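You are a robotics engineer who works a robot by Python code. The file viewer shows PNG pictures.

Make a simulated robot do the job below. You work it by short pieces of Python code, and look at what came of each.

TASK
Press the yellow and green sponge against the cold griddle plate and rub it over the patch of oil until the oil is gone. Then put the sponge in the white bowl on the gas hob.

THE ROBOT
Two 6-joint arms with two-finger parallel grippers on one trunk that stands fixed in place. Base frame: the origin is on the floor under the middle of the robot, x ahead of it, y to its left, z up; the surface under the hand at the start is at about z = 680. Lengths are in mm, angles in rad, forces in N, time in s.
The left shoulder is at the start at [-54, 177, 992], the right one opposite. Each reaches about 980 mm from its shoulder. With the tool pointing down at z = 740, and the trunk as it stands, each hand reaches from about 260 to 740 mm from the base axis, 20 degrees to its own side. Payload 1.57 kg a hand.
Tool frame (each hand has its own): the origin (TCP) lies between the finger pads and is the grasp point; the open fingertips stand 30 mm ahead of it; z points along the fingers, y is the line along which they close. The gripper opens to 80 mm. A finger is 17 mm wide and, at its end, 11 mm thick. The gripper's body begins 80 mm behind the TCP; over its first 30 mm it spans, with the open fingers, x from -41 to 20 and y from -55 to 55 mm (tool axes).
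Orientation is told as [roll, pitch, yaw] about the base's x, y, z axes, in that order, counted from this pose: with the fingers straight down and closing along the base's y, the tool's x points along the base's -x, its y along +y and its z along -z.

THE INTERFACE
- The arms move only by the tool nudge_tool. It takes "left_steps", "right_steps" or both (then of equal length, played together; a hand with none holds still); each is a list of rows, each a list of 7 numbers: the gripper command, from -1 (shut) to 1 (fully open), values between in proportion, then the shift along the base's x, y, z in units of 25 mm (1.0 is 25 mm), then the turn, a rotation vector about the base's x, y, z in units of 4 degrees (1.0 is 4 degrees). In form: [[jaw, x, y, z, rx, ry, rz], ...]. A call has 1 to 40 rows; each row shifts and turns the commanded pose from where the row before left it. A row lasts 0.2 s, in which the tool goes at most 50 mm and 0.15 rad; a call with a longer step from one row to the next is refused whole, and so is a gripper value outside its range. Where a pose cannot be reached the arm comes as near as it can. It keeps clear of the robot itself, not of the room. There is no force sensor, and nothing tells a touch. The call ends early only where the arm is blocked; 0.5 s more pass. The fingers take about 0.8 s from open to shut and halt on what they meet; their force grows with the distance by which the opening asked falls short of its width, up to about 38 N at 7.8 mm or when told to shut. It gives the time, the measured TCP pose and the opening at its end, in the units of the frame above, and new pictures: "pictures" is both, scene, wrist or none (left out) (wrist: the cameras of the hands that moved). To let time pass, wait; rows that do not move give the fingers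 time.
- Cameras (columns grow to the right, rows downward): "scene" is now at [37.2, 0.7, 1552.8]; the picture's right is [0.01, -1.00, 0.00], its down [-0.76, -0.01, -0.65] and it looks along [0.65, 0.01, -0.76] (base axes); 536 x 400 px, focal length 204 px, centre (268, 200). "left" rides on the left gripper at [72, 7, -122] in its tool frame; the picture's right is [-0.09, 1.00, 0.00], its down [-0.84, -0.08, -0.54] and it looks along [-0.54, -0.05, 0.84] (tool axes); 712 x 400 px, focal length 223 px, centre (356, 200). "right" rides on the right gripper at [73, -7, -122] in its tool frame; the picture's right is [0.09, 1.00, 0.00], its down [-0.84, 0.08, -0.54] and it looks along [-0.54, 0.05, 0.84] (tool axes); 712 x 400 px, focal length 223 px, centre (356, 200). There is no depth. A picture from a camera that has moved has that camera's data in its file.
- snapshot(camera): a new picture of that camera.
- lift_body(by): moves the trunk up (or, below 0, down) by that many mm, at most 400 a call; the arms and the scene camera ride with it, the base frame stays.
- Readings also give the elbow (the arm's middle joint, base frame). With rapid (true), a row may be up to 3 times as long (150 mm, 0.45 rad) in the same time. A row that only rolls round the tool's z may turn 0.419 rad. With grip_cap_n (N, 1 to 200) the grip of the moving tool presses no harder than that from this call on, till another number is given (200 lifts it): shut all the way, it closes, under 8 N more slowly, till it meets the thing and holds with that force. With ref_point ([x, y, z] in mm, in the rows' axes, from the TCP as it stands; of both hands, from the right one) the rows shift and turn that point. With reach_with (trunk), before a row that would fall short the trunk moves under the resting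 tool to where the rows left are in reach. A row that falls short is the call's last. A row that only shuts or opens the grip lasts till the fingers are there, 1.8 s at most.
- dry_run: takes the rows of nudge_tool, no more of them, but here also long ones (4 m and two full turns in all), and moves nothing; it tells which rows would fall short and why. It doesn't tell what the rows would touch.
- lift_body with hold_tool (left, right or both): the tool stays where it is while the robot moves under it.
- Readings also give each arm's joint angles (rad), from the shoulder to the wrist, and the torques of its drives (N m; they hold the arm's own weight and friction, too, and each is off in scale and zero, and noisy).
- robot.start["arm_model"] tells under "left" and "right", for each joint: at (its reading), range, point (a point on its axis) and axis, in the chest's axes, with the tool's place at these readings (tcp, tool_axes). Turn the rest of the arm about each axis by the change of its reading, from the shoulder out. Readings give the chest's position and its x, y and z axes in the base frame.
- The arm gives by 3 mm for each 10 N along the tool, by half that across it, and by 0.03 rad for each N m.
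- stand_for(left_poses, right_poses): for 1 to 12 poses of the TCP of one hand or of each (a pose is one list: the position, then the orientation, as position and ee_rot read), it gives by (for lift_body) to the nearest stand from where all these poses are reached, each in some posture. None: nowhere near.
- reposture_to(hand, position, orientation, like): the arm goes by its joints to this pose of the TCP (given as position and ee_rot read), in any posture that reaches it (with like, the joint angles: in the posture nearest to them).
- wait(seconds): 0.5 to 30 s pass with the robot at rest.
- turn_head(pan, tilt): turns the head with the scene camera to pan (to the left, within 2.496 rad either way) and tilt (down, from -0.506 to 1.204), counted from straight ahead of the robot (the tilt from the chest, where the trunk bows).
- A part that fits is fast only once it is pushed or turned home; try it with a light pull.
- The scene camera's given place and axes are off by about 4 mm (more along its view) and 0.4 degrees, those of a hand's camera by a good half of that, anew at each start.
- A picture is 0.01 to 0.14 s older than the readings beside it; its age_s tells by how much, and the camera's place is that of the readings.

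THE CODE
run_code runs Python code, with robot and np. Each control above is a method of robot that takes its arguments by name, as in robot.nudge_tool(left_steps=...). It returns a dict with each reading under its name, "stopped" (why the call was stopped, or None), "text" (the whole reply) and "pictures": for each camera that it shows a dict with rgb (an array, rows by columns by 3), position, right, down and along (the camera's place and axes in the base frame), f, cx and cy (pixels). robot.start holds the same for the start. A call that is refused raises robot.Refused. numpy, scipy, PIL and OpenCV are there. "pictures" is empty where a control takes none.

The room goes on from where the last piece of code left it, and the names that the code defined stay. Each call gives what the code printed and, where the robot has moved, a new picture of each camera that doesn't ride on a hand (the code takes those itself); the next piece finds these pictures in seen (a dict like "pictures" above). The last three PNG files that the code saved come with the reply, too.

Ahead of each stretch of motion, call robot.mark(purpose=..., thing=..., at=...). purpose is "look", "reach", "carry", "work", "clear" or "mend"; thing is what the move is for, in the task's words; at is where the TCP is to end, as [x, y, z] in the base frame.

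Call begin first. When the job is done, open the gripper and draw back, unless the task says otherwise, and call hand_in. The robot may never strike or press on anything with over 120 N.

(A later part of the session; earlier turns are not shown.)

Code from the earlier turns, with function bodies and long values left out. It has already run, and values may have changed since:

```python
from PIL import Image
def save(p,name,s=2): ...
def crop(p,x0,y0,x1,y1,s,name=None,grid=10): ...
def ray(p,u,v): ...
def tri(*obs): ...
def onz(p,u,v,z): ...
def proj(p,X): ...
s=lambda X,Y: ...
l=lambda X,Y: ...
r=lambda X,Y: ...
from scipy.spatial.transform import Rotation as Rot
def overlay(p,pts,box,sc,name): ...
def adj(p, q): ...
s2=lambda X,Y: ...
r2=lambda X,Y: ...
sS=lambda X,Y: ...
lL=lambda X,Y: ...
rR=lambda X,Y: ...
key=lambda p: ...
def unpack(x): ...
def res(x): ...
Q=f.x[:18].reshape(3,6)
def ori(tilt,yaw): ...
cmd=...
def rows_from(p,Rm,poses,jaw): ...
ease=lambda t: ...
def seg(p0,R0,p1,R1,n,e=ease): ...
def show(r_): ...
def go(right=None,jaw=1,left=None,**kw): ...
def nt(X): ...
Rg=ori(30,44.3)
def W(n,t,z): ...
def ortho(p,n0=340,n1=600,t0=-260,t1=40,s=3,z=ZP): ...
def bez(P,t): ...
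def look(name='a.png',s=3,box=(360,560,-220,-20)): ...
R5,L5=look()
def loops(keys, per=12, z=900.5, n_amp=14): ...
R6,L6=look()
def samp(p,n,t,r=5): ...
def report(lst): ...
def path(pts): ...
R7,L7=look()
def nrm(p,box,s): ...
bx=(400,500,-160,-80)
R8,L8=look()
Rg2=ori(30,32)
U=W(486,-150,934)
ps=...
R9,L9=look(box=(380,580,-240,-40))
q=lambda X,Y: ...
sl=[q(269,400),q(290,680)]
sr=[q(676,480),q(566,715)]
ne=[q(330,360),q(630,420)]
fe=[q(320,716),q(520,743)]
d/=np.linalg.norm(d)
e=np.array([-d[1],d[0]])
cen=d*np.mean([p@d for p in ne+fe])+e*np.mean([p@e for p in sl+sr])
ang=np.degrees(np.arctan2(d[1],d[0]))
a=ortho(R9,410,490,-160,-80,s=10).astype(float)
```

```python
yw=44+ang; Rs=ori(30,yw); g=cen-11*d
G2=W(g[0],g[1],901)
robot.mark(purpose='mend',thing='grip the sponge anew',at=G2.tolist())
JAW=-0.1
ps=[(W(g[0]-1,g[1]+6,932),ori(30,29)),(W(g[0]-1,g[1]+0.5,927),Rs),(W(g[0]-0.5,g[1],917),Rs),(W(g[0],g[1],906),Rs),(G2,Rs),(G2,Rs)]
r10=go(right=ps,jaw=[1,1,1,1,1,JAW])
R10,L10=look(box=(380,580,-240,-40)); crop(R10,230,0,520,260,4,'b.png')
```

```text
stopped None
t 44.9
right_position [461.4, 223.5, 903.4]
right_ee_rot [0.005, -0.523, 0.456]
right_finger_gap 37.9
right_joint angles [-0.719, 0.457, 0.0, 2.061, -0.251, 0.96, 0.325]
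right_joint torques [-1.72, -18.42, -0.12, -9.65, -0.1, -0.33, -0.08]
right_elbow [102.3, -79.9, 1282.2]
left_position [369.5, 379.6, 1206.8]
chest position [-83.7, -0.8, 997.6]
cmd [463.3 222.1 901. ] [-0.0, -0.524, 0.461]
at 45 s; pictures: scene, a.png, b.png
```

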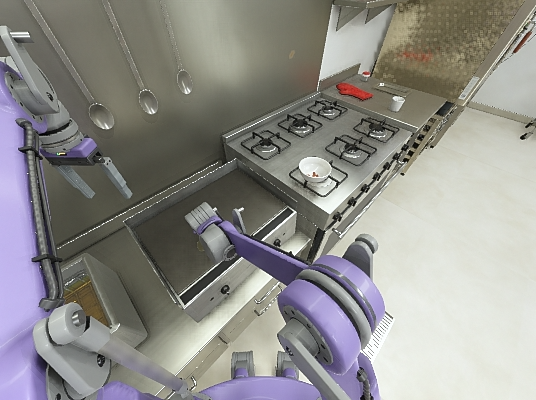

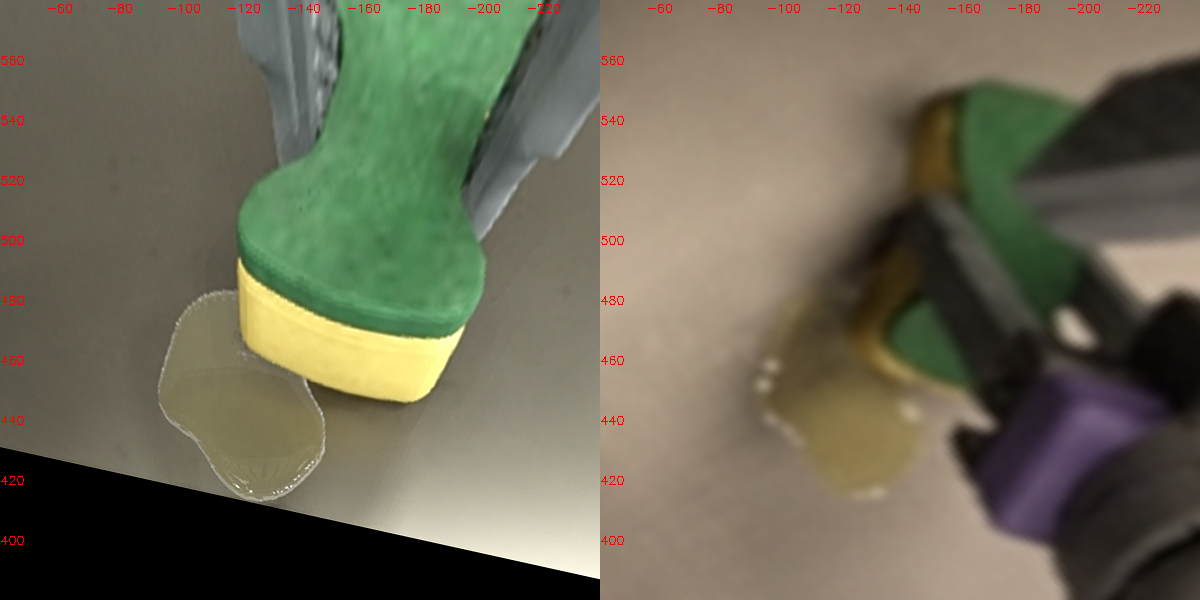

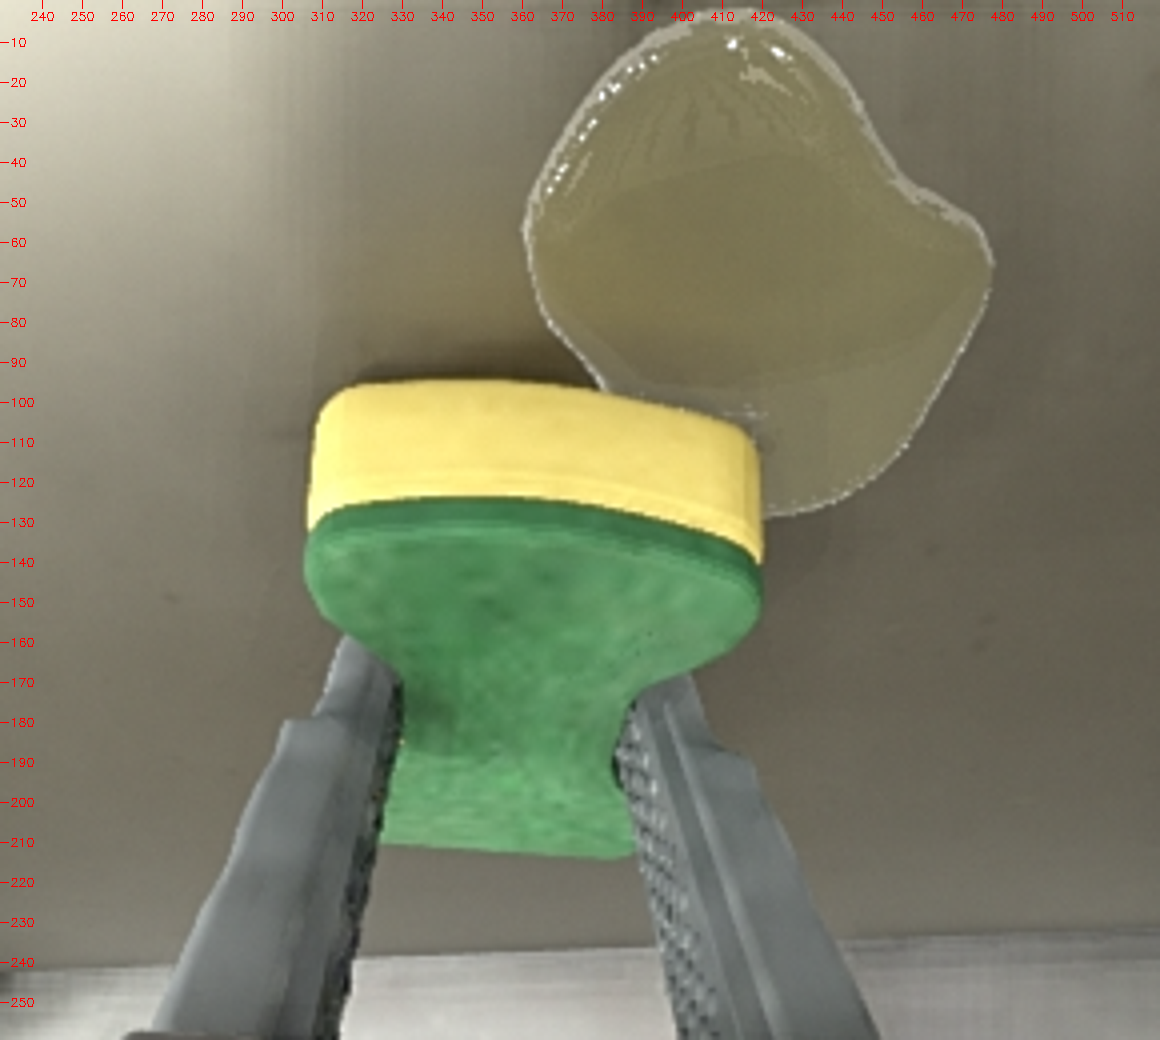

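```python
def DE(dd,ee,z):   # sponge centre in its own axes -> TCP pose
    g=d*(dd-11)+e*ee; return (W(g[0],g[1],z),Rs)
print(cen@d,cen@e)
ps=[DE(517,-4,898.5),DE(495,5,897),DE(465,14,897)]
for i in range(1,34):
    ps.append(DE(465-28*np.sin(2*np.pi*i/6),19+9*np.sin(2*np.pi*(i-1)/16),897))
ps+=[DE(480,5,898),DE(485,-18,899),DE(485,-40,900),DE(485,-50,900)]
print(len(ps))
robot.mark(purpose='work',thing='rub the sponge over the patch of oil',at=ps[-1][0].tolist())
r11=go(right=ps,jaw=JAW)
R11,L11=look(); crop(R11,250,0,560,260,4,'b.png')
```

```text
524.739315743928 -7.3674336678064165
40
stopped None
t 53.3
right_position [446.0, 168.2, 901.8]
right_ee_rot [0.01, -0.524, 0.457]
right_finger_gap 37.9
right_joint angles [-0.656, 0.344, 0.0, 2.129, -0.202, 0.944, 0.246]
right_joint torques [-0.2, -16.21, -0.31, -9.36, -0.4, -0.27, -0.13]
right_elbow [82.7, -106.4, 1297.8]
left_position [369.4, 379.6, 1206.9]
chest position [-83.8, -0.8, 997.5]
cmd [446.7 166.3 900. ] [-0.0, -0.524, 0.461]
at 53 s; pictures: scene, a.png, b.png
```

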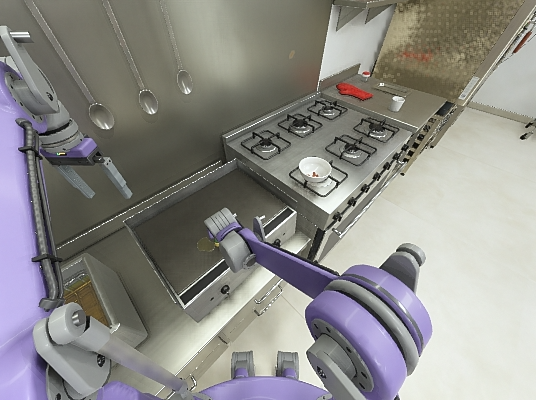

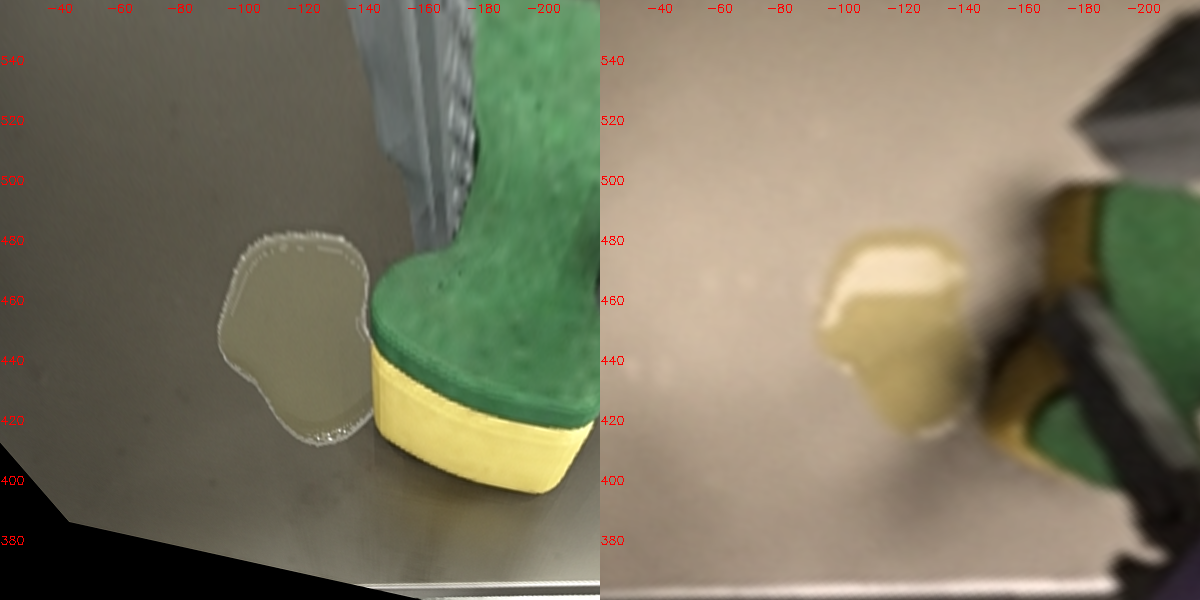

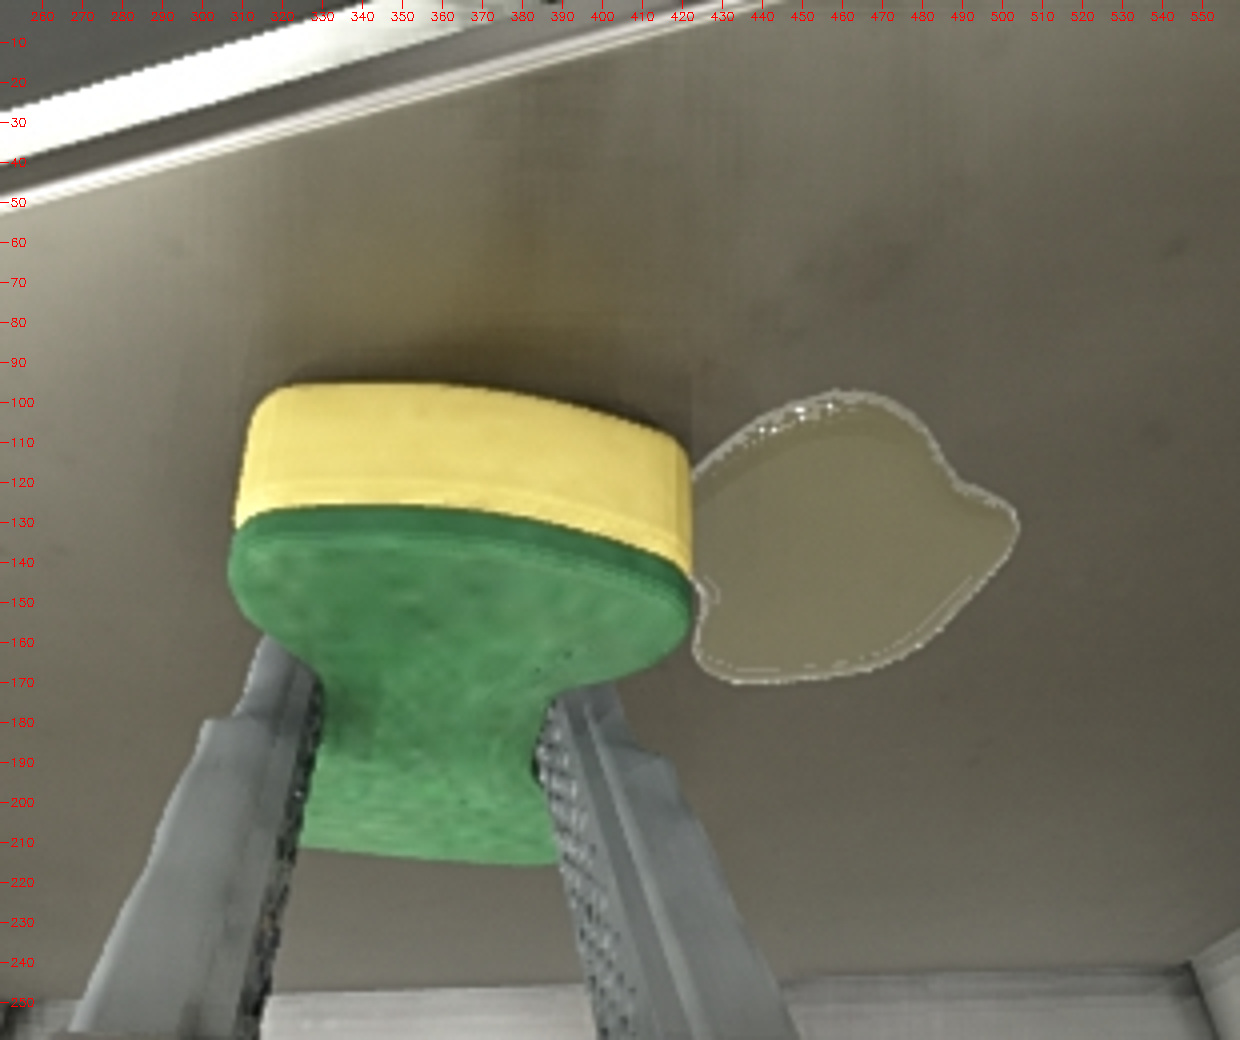

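```python
report((('R5',R5),('R6',R6),('R7',R7),('R9',R9),('R10',R10),('R11',R11),('L5',L5),('L6',L6),('L7',L7),('L9',L9),('L10',L10),('L11',L11)))
Image.fromarray(np.vstack([np.hstack([nrm(p,bx,5) for p in (R6,R10,R11)]),np.hstack([ortho(p,*bx,s=5) for p in (L7,L9,L11)])])).save('a.png')
```

```text
R5 [133. 128.  98.] y=1.102 | [135. 130. 101.] y=1.091 | [136. 131. 104.] y=1.079 | [145. 140. 110.] y=1.074
R6 [119. 115.  86.] y=1.125 | [120. 115.  88.] y=1.105 | [120. 115.  89.] y=1.085 | [122. 118.  92.] y=1.080
R7 [123. 118.  91.] y=1.099 | [126. 121.  94.] y=1.097 | [127. 122.  96.] y=1.075 | [135. 131. 108.] y=1.025
R9 [126. 120.  88.] y=1.444 | [126. 119.  85.] y=1.217 | [113. 107.  78.] y=1.164 | [106. 101.  77.] y=1.111
R10 [127. 121.  88.] y=1.314 | [123. 115.  82.] y=1.201 | [123. 116.  86.] y=1.153 | [121. 116.  89.] y=1.091
R11 [121. 116.  88.] y=1.104 | [120. 116.  89.] y=1.094 | [121. 117.  91.] y=1.082 | [122. 118.  93.] y=1.067
L5 [181. 157. 100.] y=1.393 | [206. 180. 119.] y=1.343 | [216. 190. 128.] y=1.309 | [255. 234. 195.] y=1.030
L6 [146. 127.  79.] y=1.415 | [173. 150.  95.] y=1.385 | [201. 176. 117.] y=1.322 | [253. 231. 193.] y=1.036
L7 [175. 152.  96.] y=1.393 | [199. 174. 115.] y=1.348 | [209. 184. 124.] y=1.304 | [250. 227. 190.] y=1.038
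L9 [156. 135.  89.] y=1.312 | [147. 127.  80.] y=1.353 | [121. 105.  66.] y=1.321 | [109.  96.  73.] y=1.111
L10 [142. 123.  78.] y=1.360 | [135. 116.  72.] y=1.391 | [90. 77. 48.] y=1.379 | [74. 62. 42.] y=1.320
L11 [156. 135.  85.] y=1.400 | [170. 148.  93.] y=1.406 | [198. 173. 115.] y=1.335 | [246. 223. 187.] y=1.037
at 53 s; pictures: a.png
```

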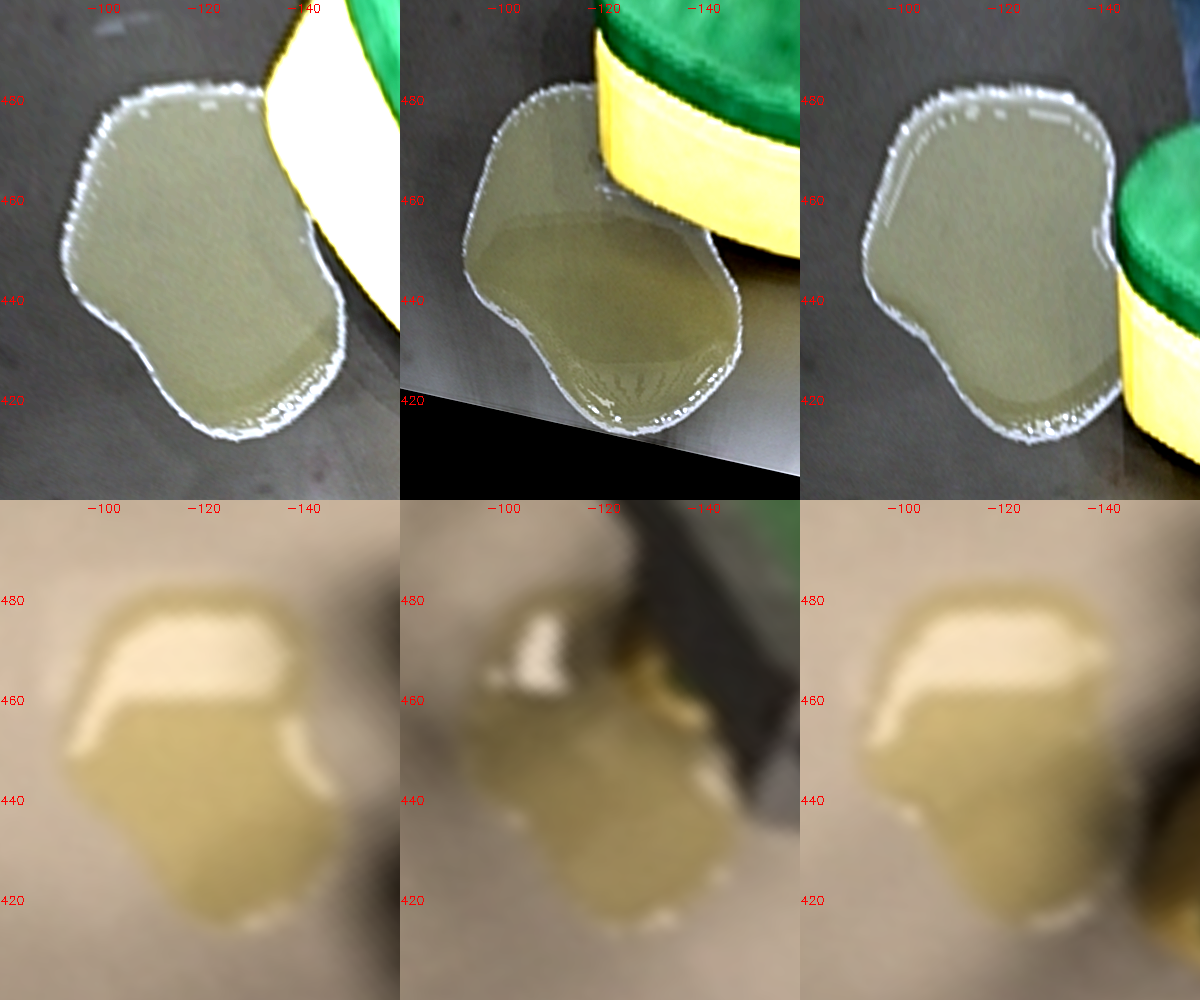

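```python
JAW=-0.62
ps=[DE(484,-38,901),DE(480,-12,901),DE(474,10,901),DE(468,19,900),DE(465,19,897),DE(465,19,893)]
jw=[-0.1,-0.1,-0.15,-0.35,JAW,JAW]
for i in range(1,7):
    ps.append(DE(465-26*np.sin(2*np.pi*i/6),19,890)); jw.append(JAW)
robot.mark(purpose='work',thing='rub the sponge over the patch of oil',at=ps[-1][0].tolist())
r12=go(right=ps,jaw=jw)
R12,L12=look(); crop(R12,250,0,560,260,4,'b.png')
```

```text
stopped None
t 56.1
right_position [400.2, 221.7, 896.3]
right_ee_rot [0.001, -0.536, 0.462]
right_finger_gap 20.4
right_joint angles [-0.803, 0.365, 0.0, 2.173, -0.312, 0.97, 0.419]
right_joint torques [-1.79, -15.35, -0.38, -4.74, 1.07, 2.63, -0.14]
right_elbow [75.4, -89.8, 1298.2]
left_position [369.2, 379.4, 1206.9]
chest position [-84.0, -1.0, 997.5]
cmd [398.1 219.2 890. ] [-0.0, -0.524, 0.461]
at 56 s; pictures: scene, a.png, b.png
```

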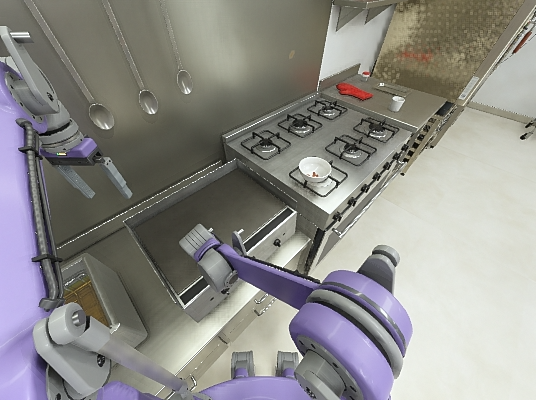

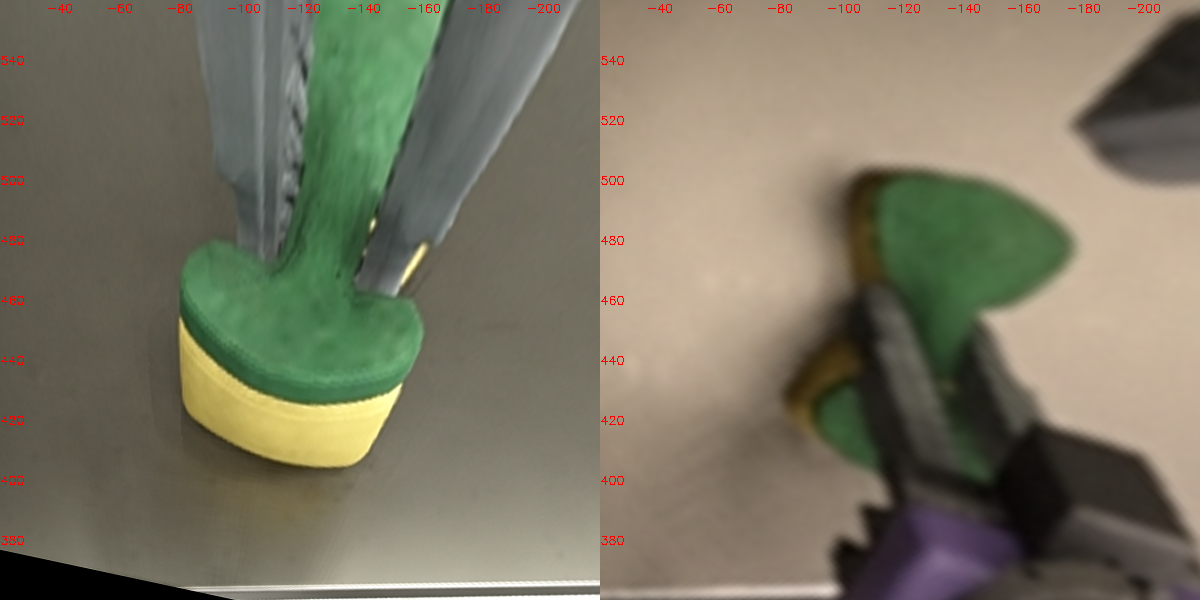

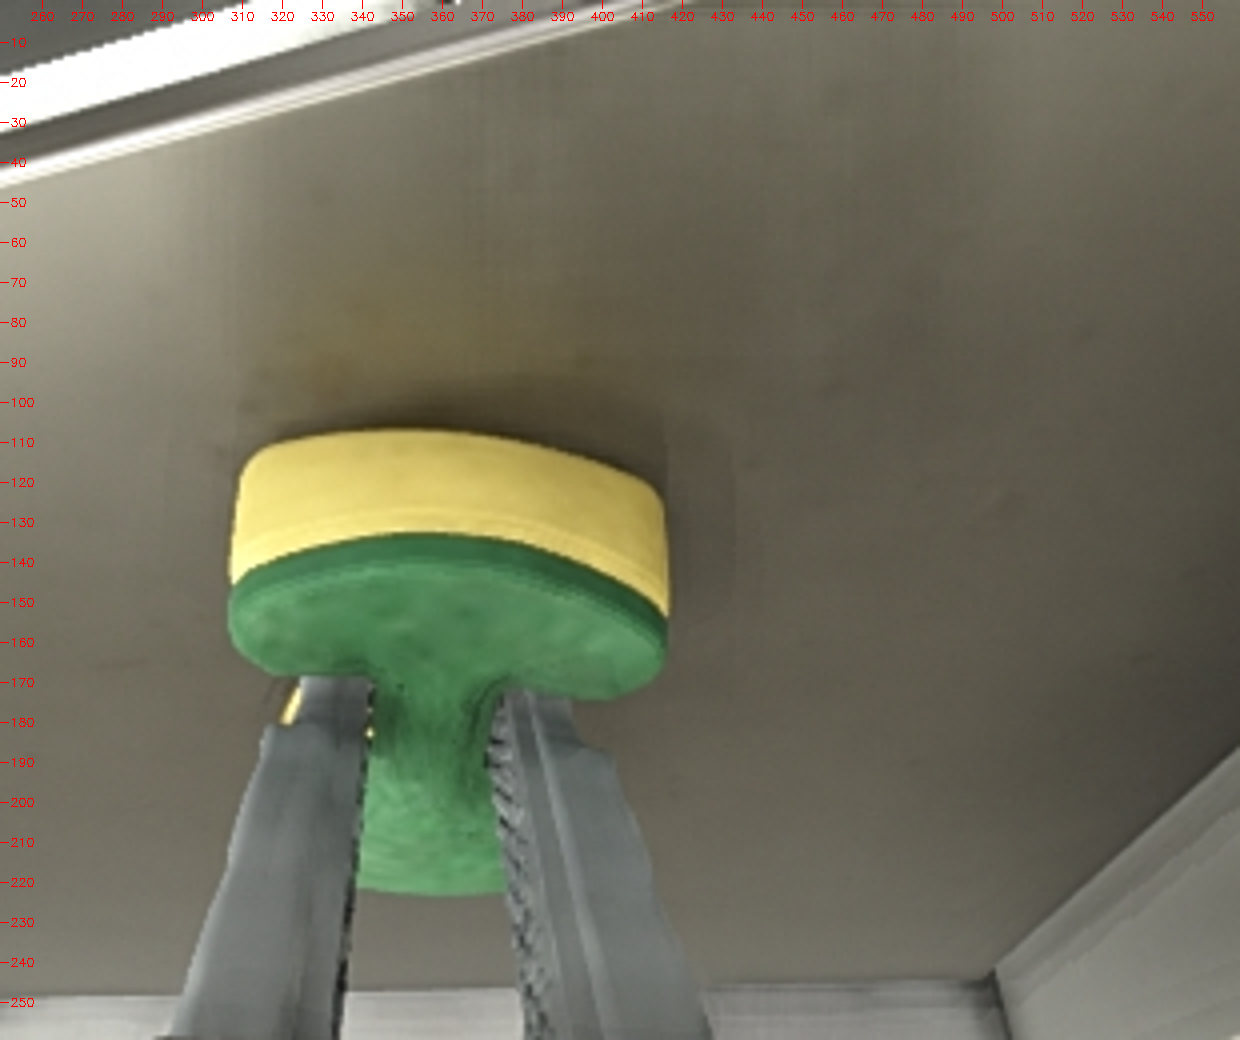

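```python
ps=[]
for i in range(1,35):
    ps.append(DE(468-30*np.sin(2*np.pi*i/6),19,885.5))
ps+=[DE(488,19,892),DE(486,14,899),DE(485,-5,902),DE(485,-30,902),DE(485,-50,902),DE(485,-56,902)]
robot.mark(purpose='work',thing='rub the sponge over the patch of oil',at=ps[-1][0].tolist())
r13=go(right=ps,jaw=JAW)
R13,L13=look(); crop(R13,250,0,560,260,4,'b.png'); report((('R13',R13),('L13',L13)))
```

```text
stopped None
t 64.5
right_position [447.0, 161.7, 903.2]
right_ee_rot [0.003, -0.526, 0.459]
right_finger_gap 19.9
right_joint angles [-0.644, 0.332, 0.0, 2.124, -0.197, 0.942, 0.229]
right_joint torques [0.12, -15.58, -0.27, -8.96, -0.37, -0.18, -0.15]
right_elbow [81.8, -106.8, 1301.5]
left_position [369.3, 379.8, 1207.0]
chest position [-83.9, -0.7, 997.5]
cmd [449.4 160.9 902. ] [-0.0, -0.524, 0.461]
R13 [120. 115.  88.] y=1.104 | [120. 116.  89.] y=1.101 | [120. 115.  90.] y=1.082 | [121. 117.  92.] y=1.065
L13 [164. 143.  90.] y=1.411 | [181. 159. 102.] y=1.373 | [200. 175. 116.] y=1.334 | [243. 220. 184.] y=1.037
at 64 s; pictures: scene, a.png, b.png
```

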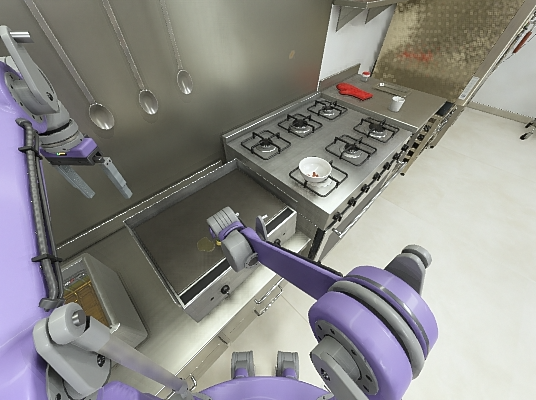

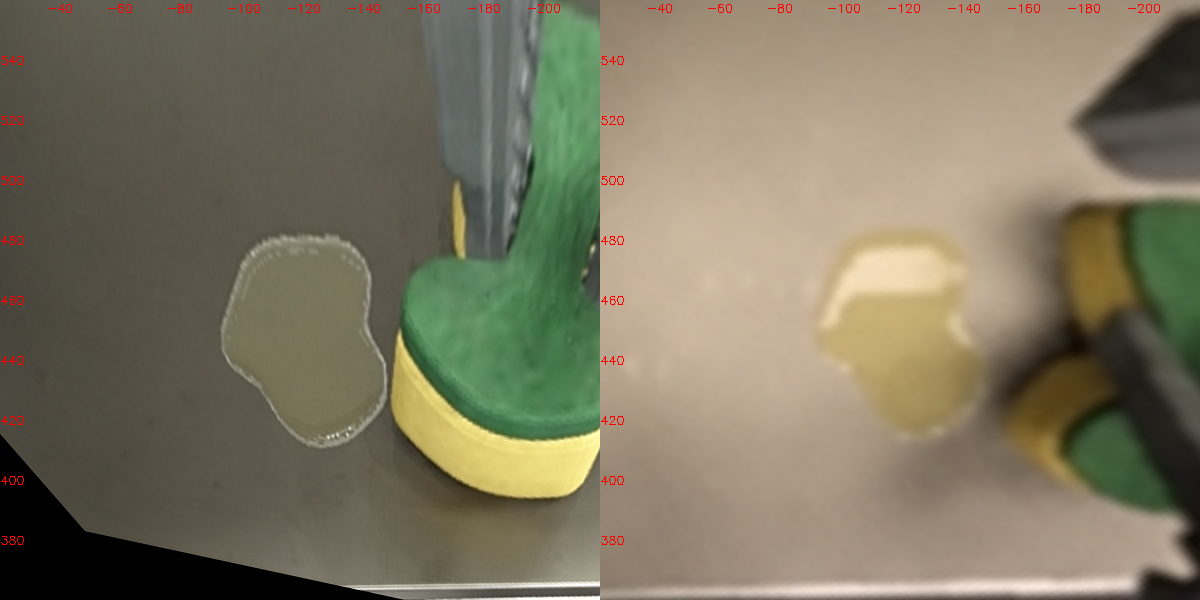

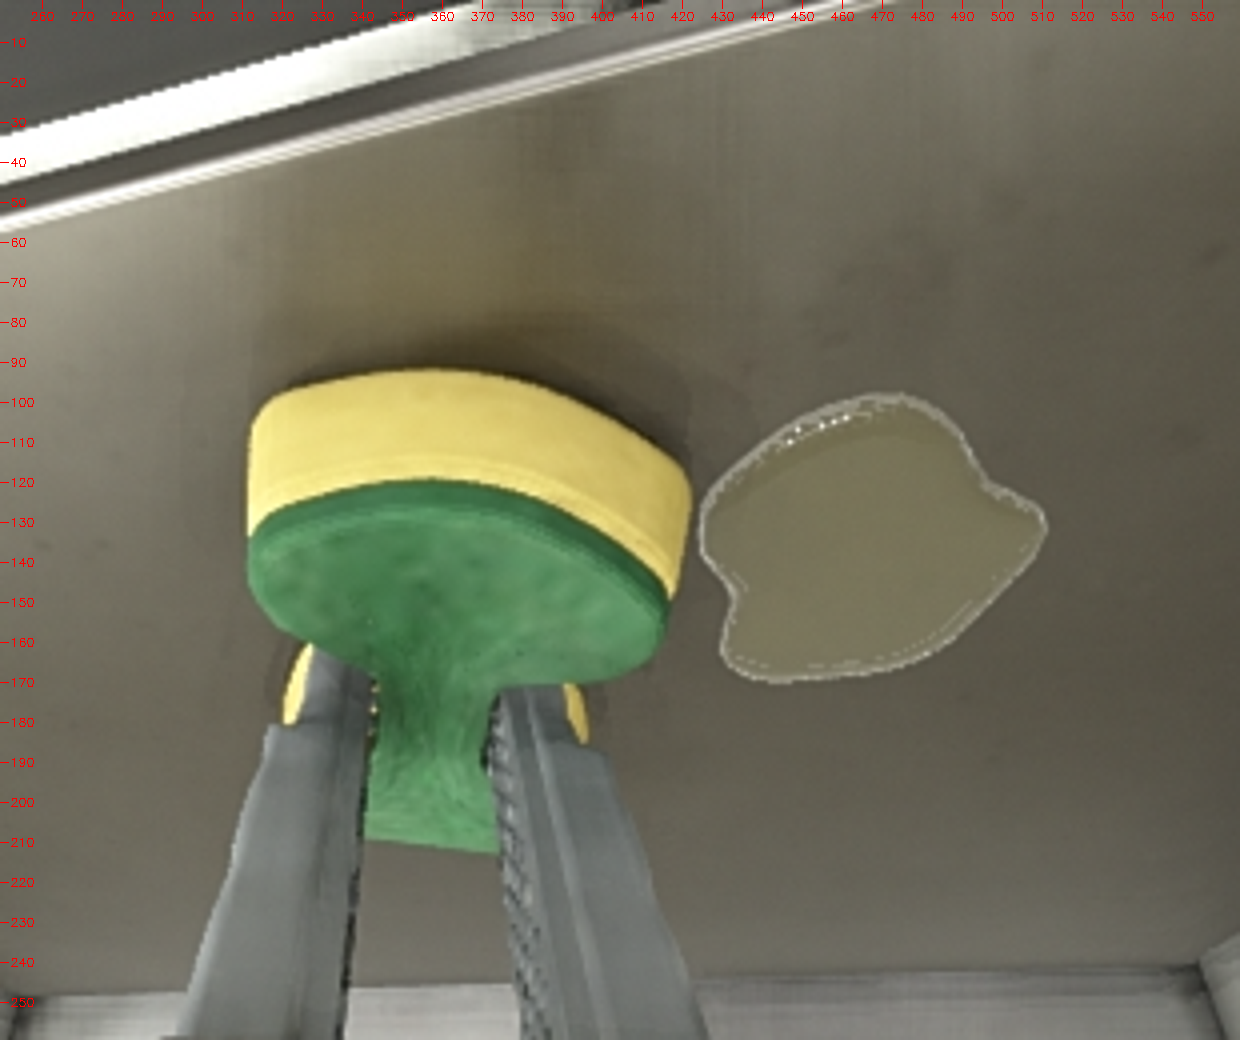

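```python
R0m=Rot.from_matrix(np.diag([-1.,1,-1]))
def flipori(tilt,az): return ori(tilt,az)*Rot.from_euler('z',180,degrees=True)
def toolpts(p,Rm):
    M=(Rm*R0m); return {k:p+M.apply(v) for k,v in dict(wrist=[0,0,-220],cam=[73,-7,-122],b1=[-41,55,-80],b2=[-41,-55,-80],b3=[20,55,-80],b4=[20,-55,-80],s1=[-44,32,42],s2=[-44,-32,42],s3=[-30,32,66],s4=[-30,-32,66],s5=[53,32,18],s6=[53,-32,18]).items()}
def trap(t,a=0.2):
    v=1/(1-a)
    return v*t*t/(2*a) if t<a else (1-v*(1-t)**2/(2*a) if t>1-a else v*(t-a/2))
for az in (55,65,75):
    Rb=flipori(78,az); Pb=W(480,-225,925)
    p0,Ra=cmd['right']; rv=(Rb*Ra.inv()).as_rotvec(); n=27
    ps=[(p0+[0,0,8],Ra),(p0+[0,0,26],Ra)]
    for i in range(1,n+1):
        s_=trap(i/n); ps.append((bez([p0+[0,0,26],p0+[0,0,120],Pb+[0,0,70],Pb],s_),Rot.from_rotvec(rv*s_)*Ra))
    print(az,np.degrees(np.linalg.norm(rv)),robot.dry_run(right_steps=rows_from(p0,Ra,ps,-0.15))['text'])
    for p,Rm in ps[::4]+[ps[-1]]:
        T=toolpts(p,Rm); print('  ',p,'wrist',nt(T['wrist']),T['wrist'][2].round(),'cam',T['cam'][2].round(),'body',min(T[k][2] for k in T if k[0]=='b').round(),'sponge',min(T[k][2] for k in T if k[0]=='s').round())
```

```text
55 163.3272237356259 every row is in reach
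   [449.4 160.9 910. ] wrist [ 330.1 -163.2] 1101.0 cam 979.0 body 969.0 sponge 868.0
   [449.6 161.  938.3] wrist [ 331.1 -173.9] 1131.0 cam 1010.0 body 994.0 sponge 892.0
   [454.7 162.  970.4] wrist [ 331.5 -221.1] 1161.0 cam 1052.0 body 1011.0 sponge 909.0
   [466.6 164.4 987.2] wrist [ 323.8 -270.2] 1156.0 cam 1080.0 body 1011.0 sponge 915.0
   [480.9 167.4 985.3] wrist [ 308.7 -300.7] 1117.0 cam 1086.0 body 978.0 sponge 911.0
   [493.7 170.  967.6] wrist [ 290.4 -304.2] 1057.0 cam 1070.0 body 942.0 sponge 901.0
   [500.9 171.4 938.8] wrist [ 274.1 -281.1] 994.0 cam 1038.0 body 911.0 sponge 881.0
   [501.6 171.6 925. ] wrist [ 268.8 -266.1] 971.0 cam 1022.0 body 902.0 sponge 873.0
   [501.6 171.6 925. ] wrist [ 268.8 -266.1] 971.0 cam 1022.0 body 902.0 sponge 873.0
65 157.61816315636807 every row is in reach
   [449.4 160.9 910. ] wrist [ 330.1 -163.2] 1101.0 cam 979.0 body 969.0 sponge 868.0
   [449.6 161.  938.3] wrist [ 332.5 -173.9] 1132.0 cam 1011.0 body 995.0 sponge 892.0
   [454.7 162.  970.4] wrist [ 339.  -222.6] 1165.0 cam 1056.0 body 1015.0 sponge 908.0
   [466.6 164.4 987.2] wrist [ 337.7 -277.1] 1163.0 cam 1085.0 body 1015.0 sponge 913.0
   [480.9 167.4 985.3] wrist [ 326.5 -316. ] 1125.0 cam 1092.0 body 983.0 sponge 910.0
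   [493.7 170.  967.6] wrist [ 308.  -329.4] 1064.0 cam 1075.0 body 946.0 sponge 901.0
   [500.9 171.4 938.8] wrist [ 287.2 -314.7] 997.0 cam 1040.0 body 913.0 sponge 881.0
   [501.6 171.6 925. ] wrist [ 279.1 -302.1] 971.0 cam 1022.0 body 902.0 sponge 873.0
   [501.6 171.6 925. ] wrist [ 279.1 -302.1] 971.0 cam 1022.0 body 902.0 sponge 873.0
75 152.02667053599797 every row is in reach
   [449.4 160.9 910. ] wrist [ 330.1 -163.2] 1101.0 cam 979.0 body 969.0 sponge 868.0
   [449.6 161.  938.3] wrist [ 333.8 -173.8] 1132.0 cam 1011.0 body 995.0 sponge 892.0
   [454.7 162.  970.4] wrist [ 346.4 -223.5] 1168.0 cam 1059.0 body 1018.0 sponge 907.0
   [466.6 164.4 987.2] wrist [ 351.9 -282.3] 1169.0 cam 1091.0 body 1019.0 sponge 912.0
   [480.9 167.4 985.3] wrist [ 345.8 -328.7] 1132.0 cam 1097.0 body 988.0 sponge 909.0
   [493.7 170.  967.6] wrist [ 328.9 -351.4] 1070.0 cam 1078.0 body 950.0 sponge 900.0
   [500.9 171.4 938.8] wrist [ 305.7 -345.5] 999.0 cam 1041.0 body 914.0 sponge 881.0
   [501.6 171.6 925. ] wrist [ 295.5 -335.8] 971.0 cam 1022.0 body 902.0 sponge 873.0
   [501.6 171.6 925. ] wrist [ 295.5 -335.8] 971.0 cam 1022.0 body 902.0 sponge 873.0
at 64 s; pictures: scene
```

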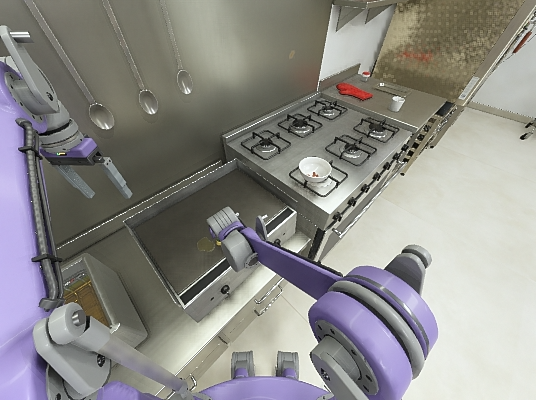

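```python
az=65;Rb=flipori(78,az); Pb=W(485,-225,927)
p0,Ra=cmd['right']; Ra0=Ra; rv=(Rb*Ra.inv()).as_rotvec(); n=25
ps=[(p0+[0,0,1],Ra),(p0+[0,0,8],Ra),(p0+[0,0,26],Ra)]
for i in range(1,n+1):
    s_=trap(i/n); ps.append((bez([p0+[0,0,26],p0+[0,0,120],Pb+[0,0,70],Pb],s_),Rot.from_rotvec(rv*s_)*Ra))
robot.mark(purpose='carry',thing='turn the sponge over onto its green scouring side',at=Pb.tolist())
JAW=-0.15
r14=go(right=ps,jaw=JAW,pictures='both')
R14=adj(r14['pictures']['right'],Q[2]); save(R14,'a.png')
L14=adj(robot.snapshot(camera='left')['pictures']['left'],Q[1]); crop(L14,130,70,350,260,5,'b.png')
crop(r14['pictures']['scene'],170,170,330,300,7,'c.png')
```

```text
stopped None
t 70.4
right_position [504.1, 175.5, 925.8]
right_ee_rot [0.004, 1.364, -2.008]
right_finger_gap 35.6
right_joint angles [-0.328, 0.574, 0.0, 2.44, 1.365, 0.791, 1.585]
right_joint torques [-1.38, -18.3, -0.29, -8.1, 0.63, -0.24, -0.09]
right_elbow [163.4, -117.7, 1255.5]
left_position [369.5, 379.7, 1206.8]
chest position [-83.6, -0.8, 997.5]
cmd [505.2 175.1 927. ] [0.0, 1.361, -2.007]
at 70 s; pictures: scene, a.png, b.png, c.png
```

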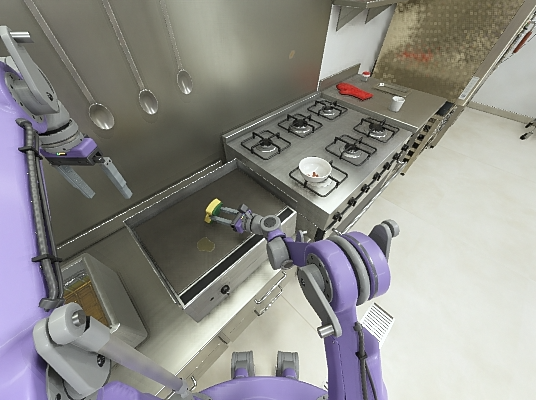

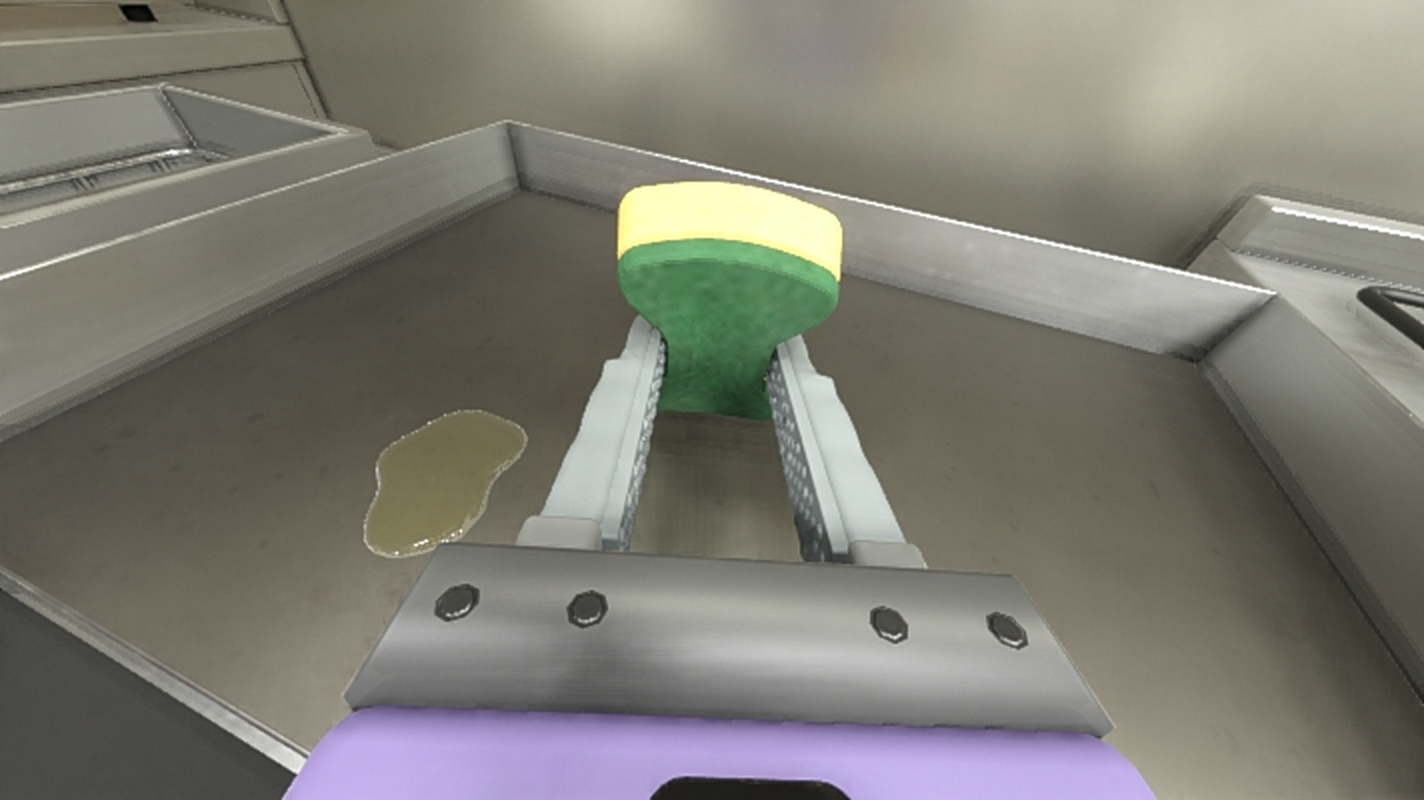

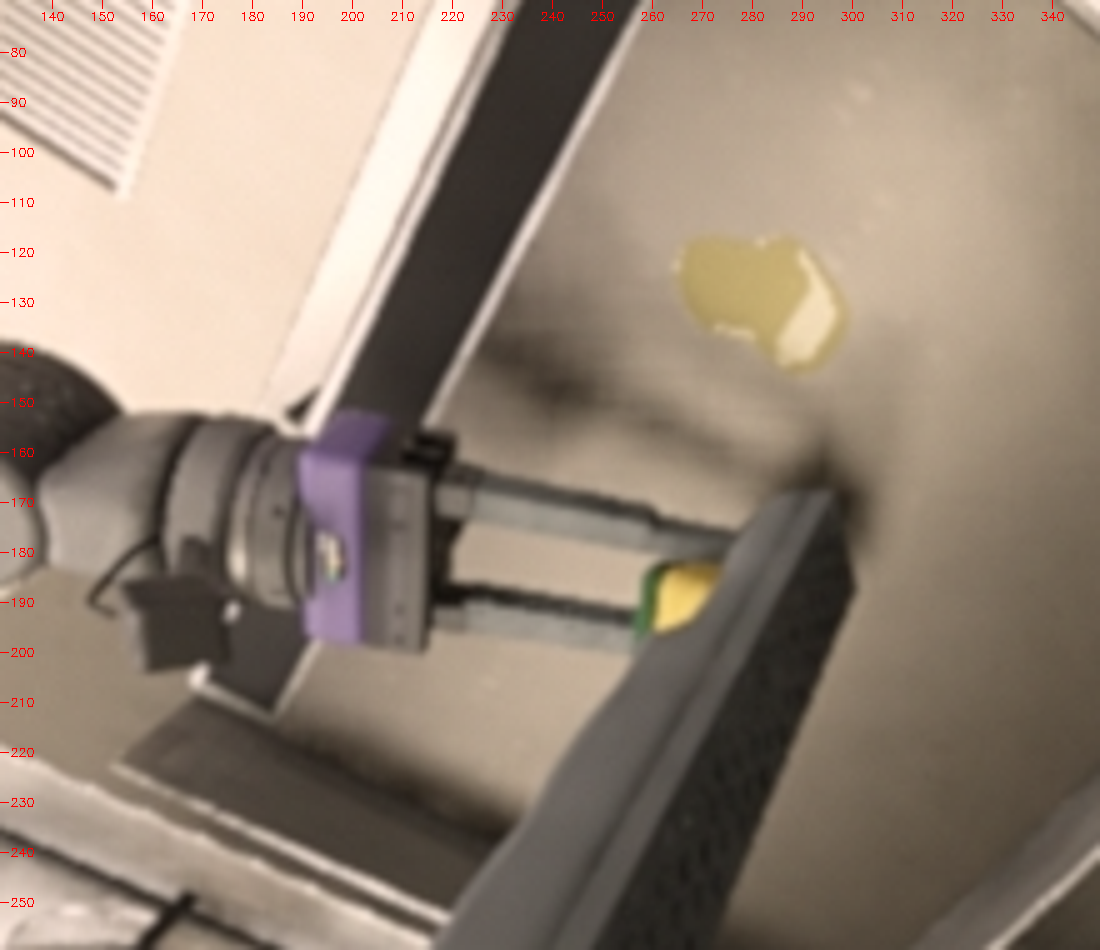

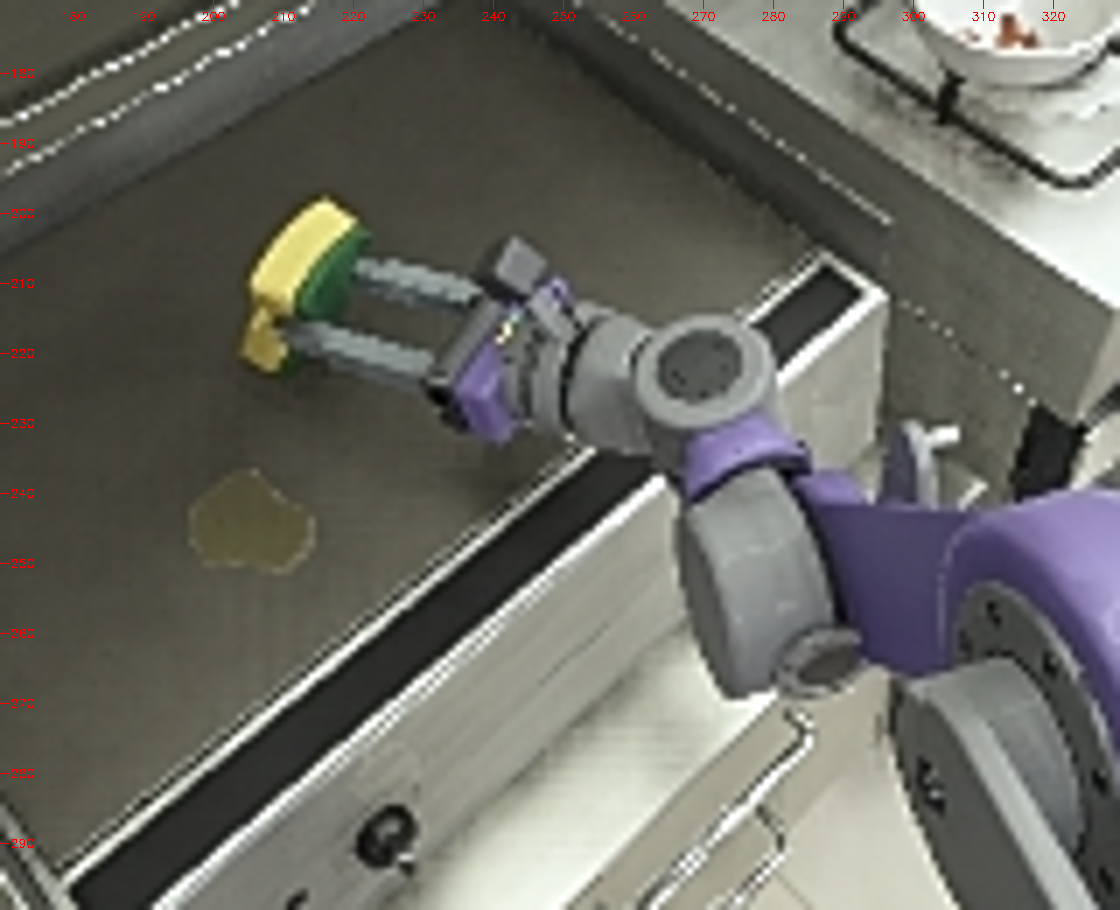

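```python
u=np.array([np.cos(np.radians(az)),np.sin(np.radians(az)),0])
P=lambda back,z: np.array([*(Pb-u*back)[:2],z])
Rb2=flipori(76,az)
ps=[(P(0,919),Rb),(P(0,912),Rb),(P(2,910.5),Rb),(P(7,909),Rb),(P(13,907.5),flipori(77,az)),(P(19,905),Rb2),(P(19,905),Rb2),(P(19,905),Rb2)]
robot.mark(purpose='carry',thing='turn the sponge over onto its green scouring side',at=ps[-1][0].tolist())
r15=go(right=ps,jaw=[JAW,JAW,0.3,0.42,0.45,0.5,1,1],pictures='both')
R15=adj(robot.snapshot(camera='right')['pictures']['right'],Q[2]); save(R15,'a.png')
S15=adj(robot.snapshot(camera='scene')['pictures']['scene'],Q[0]);crop(S15,170,170,330,300,7,'c.png')
```

```text
stopped None
t 72.3
right_position [495.6, 157.8, 905.0]
right_ee_rot [0.002, 1.33, -2.011]
right_finger_gap 79.8
right_joint angles [-0.3, 0.592, 0.0, 2.501, 1.325, 0.817, 1.609]
right_joint torques [-1.07, -18.5, -0.21, -7.78, 0.69, -0.21, -0.07]
right_elbow [168.3, -120.8, 1248.9]
left_position [369.6, 379.6, 1206.8]
chest position [-83.6, -0.8, 997.6]
cmd [497.1 157.8 905. ] [-0.0, 1.326, -2.007]
at 72 s; pictures: scene, a.png, c.png
```

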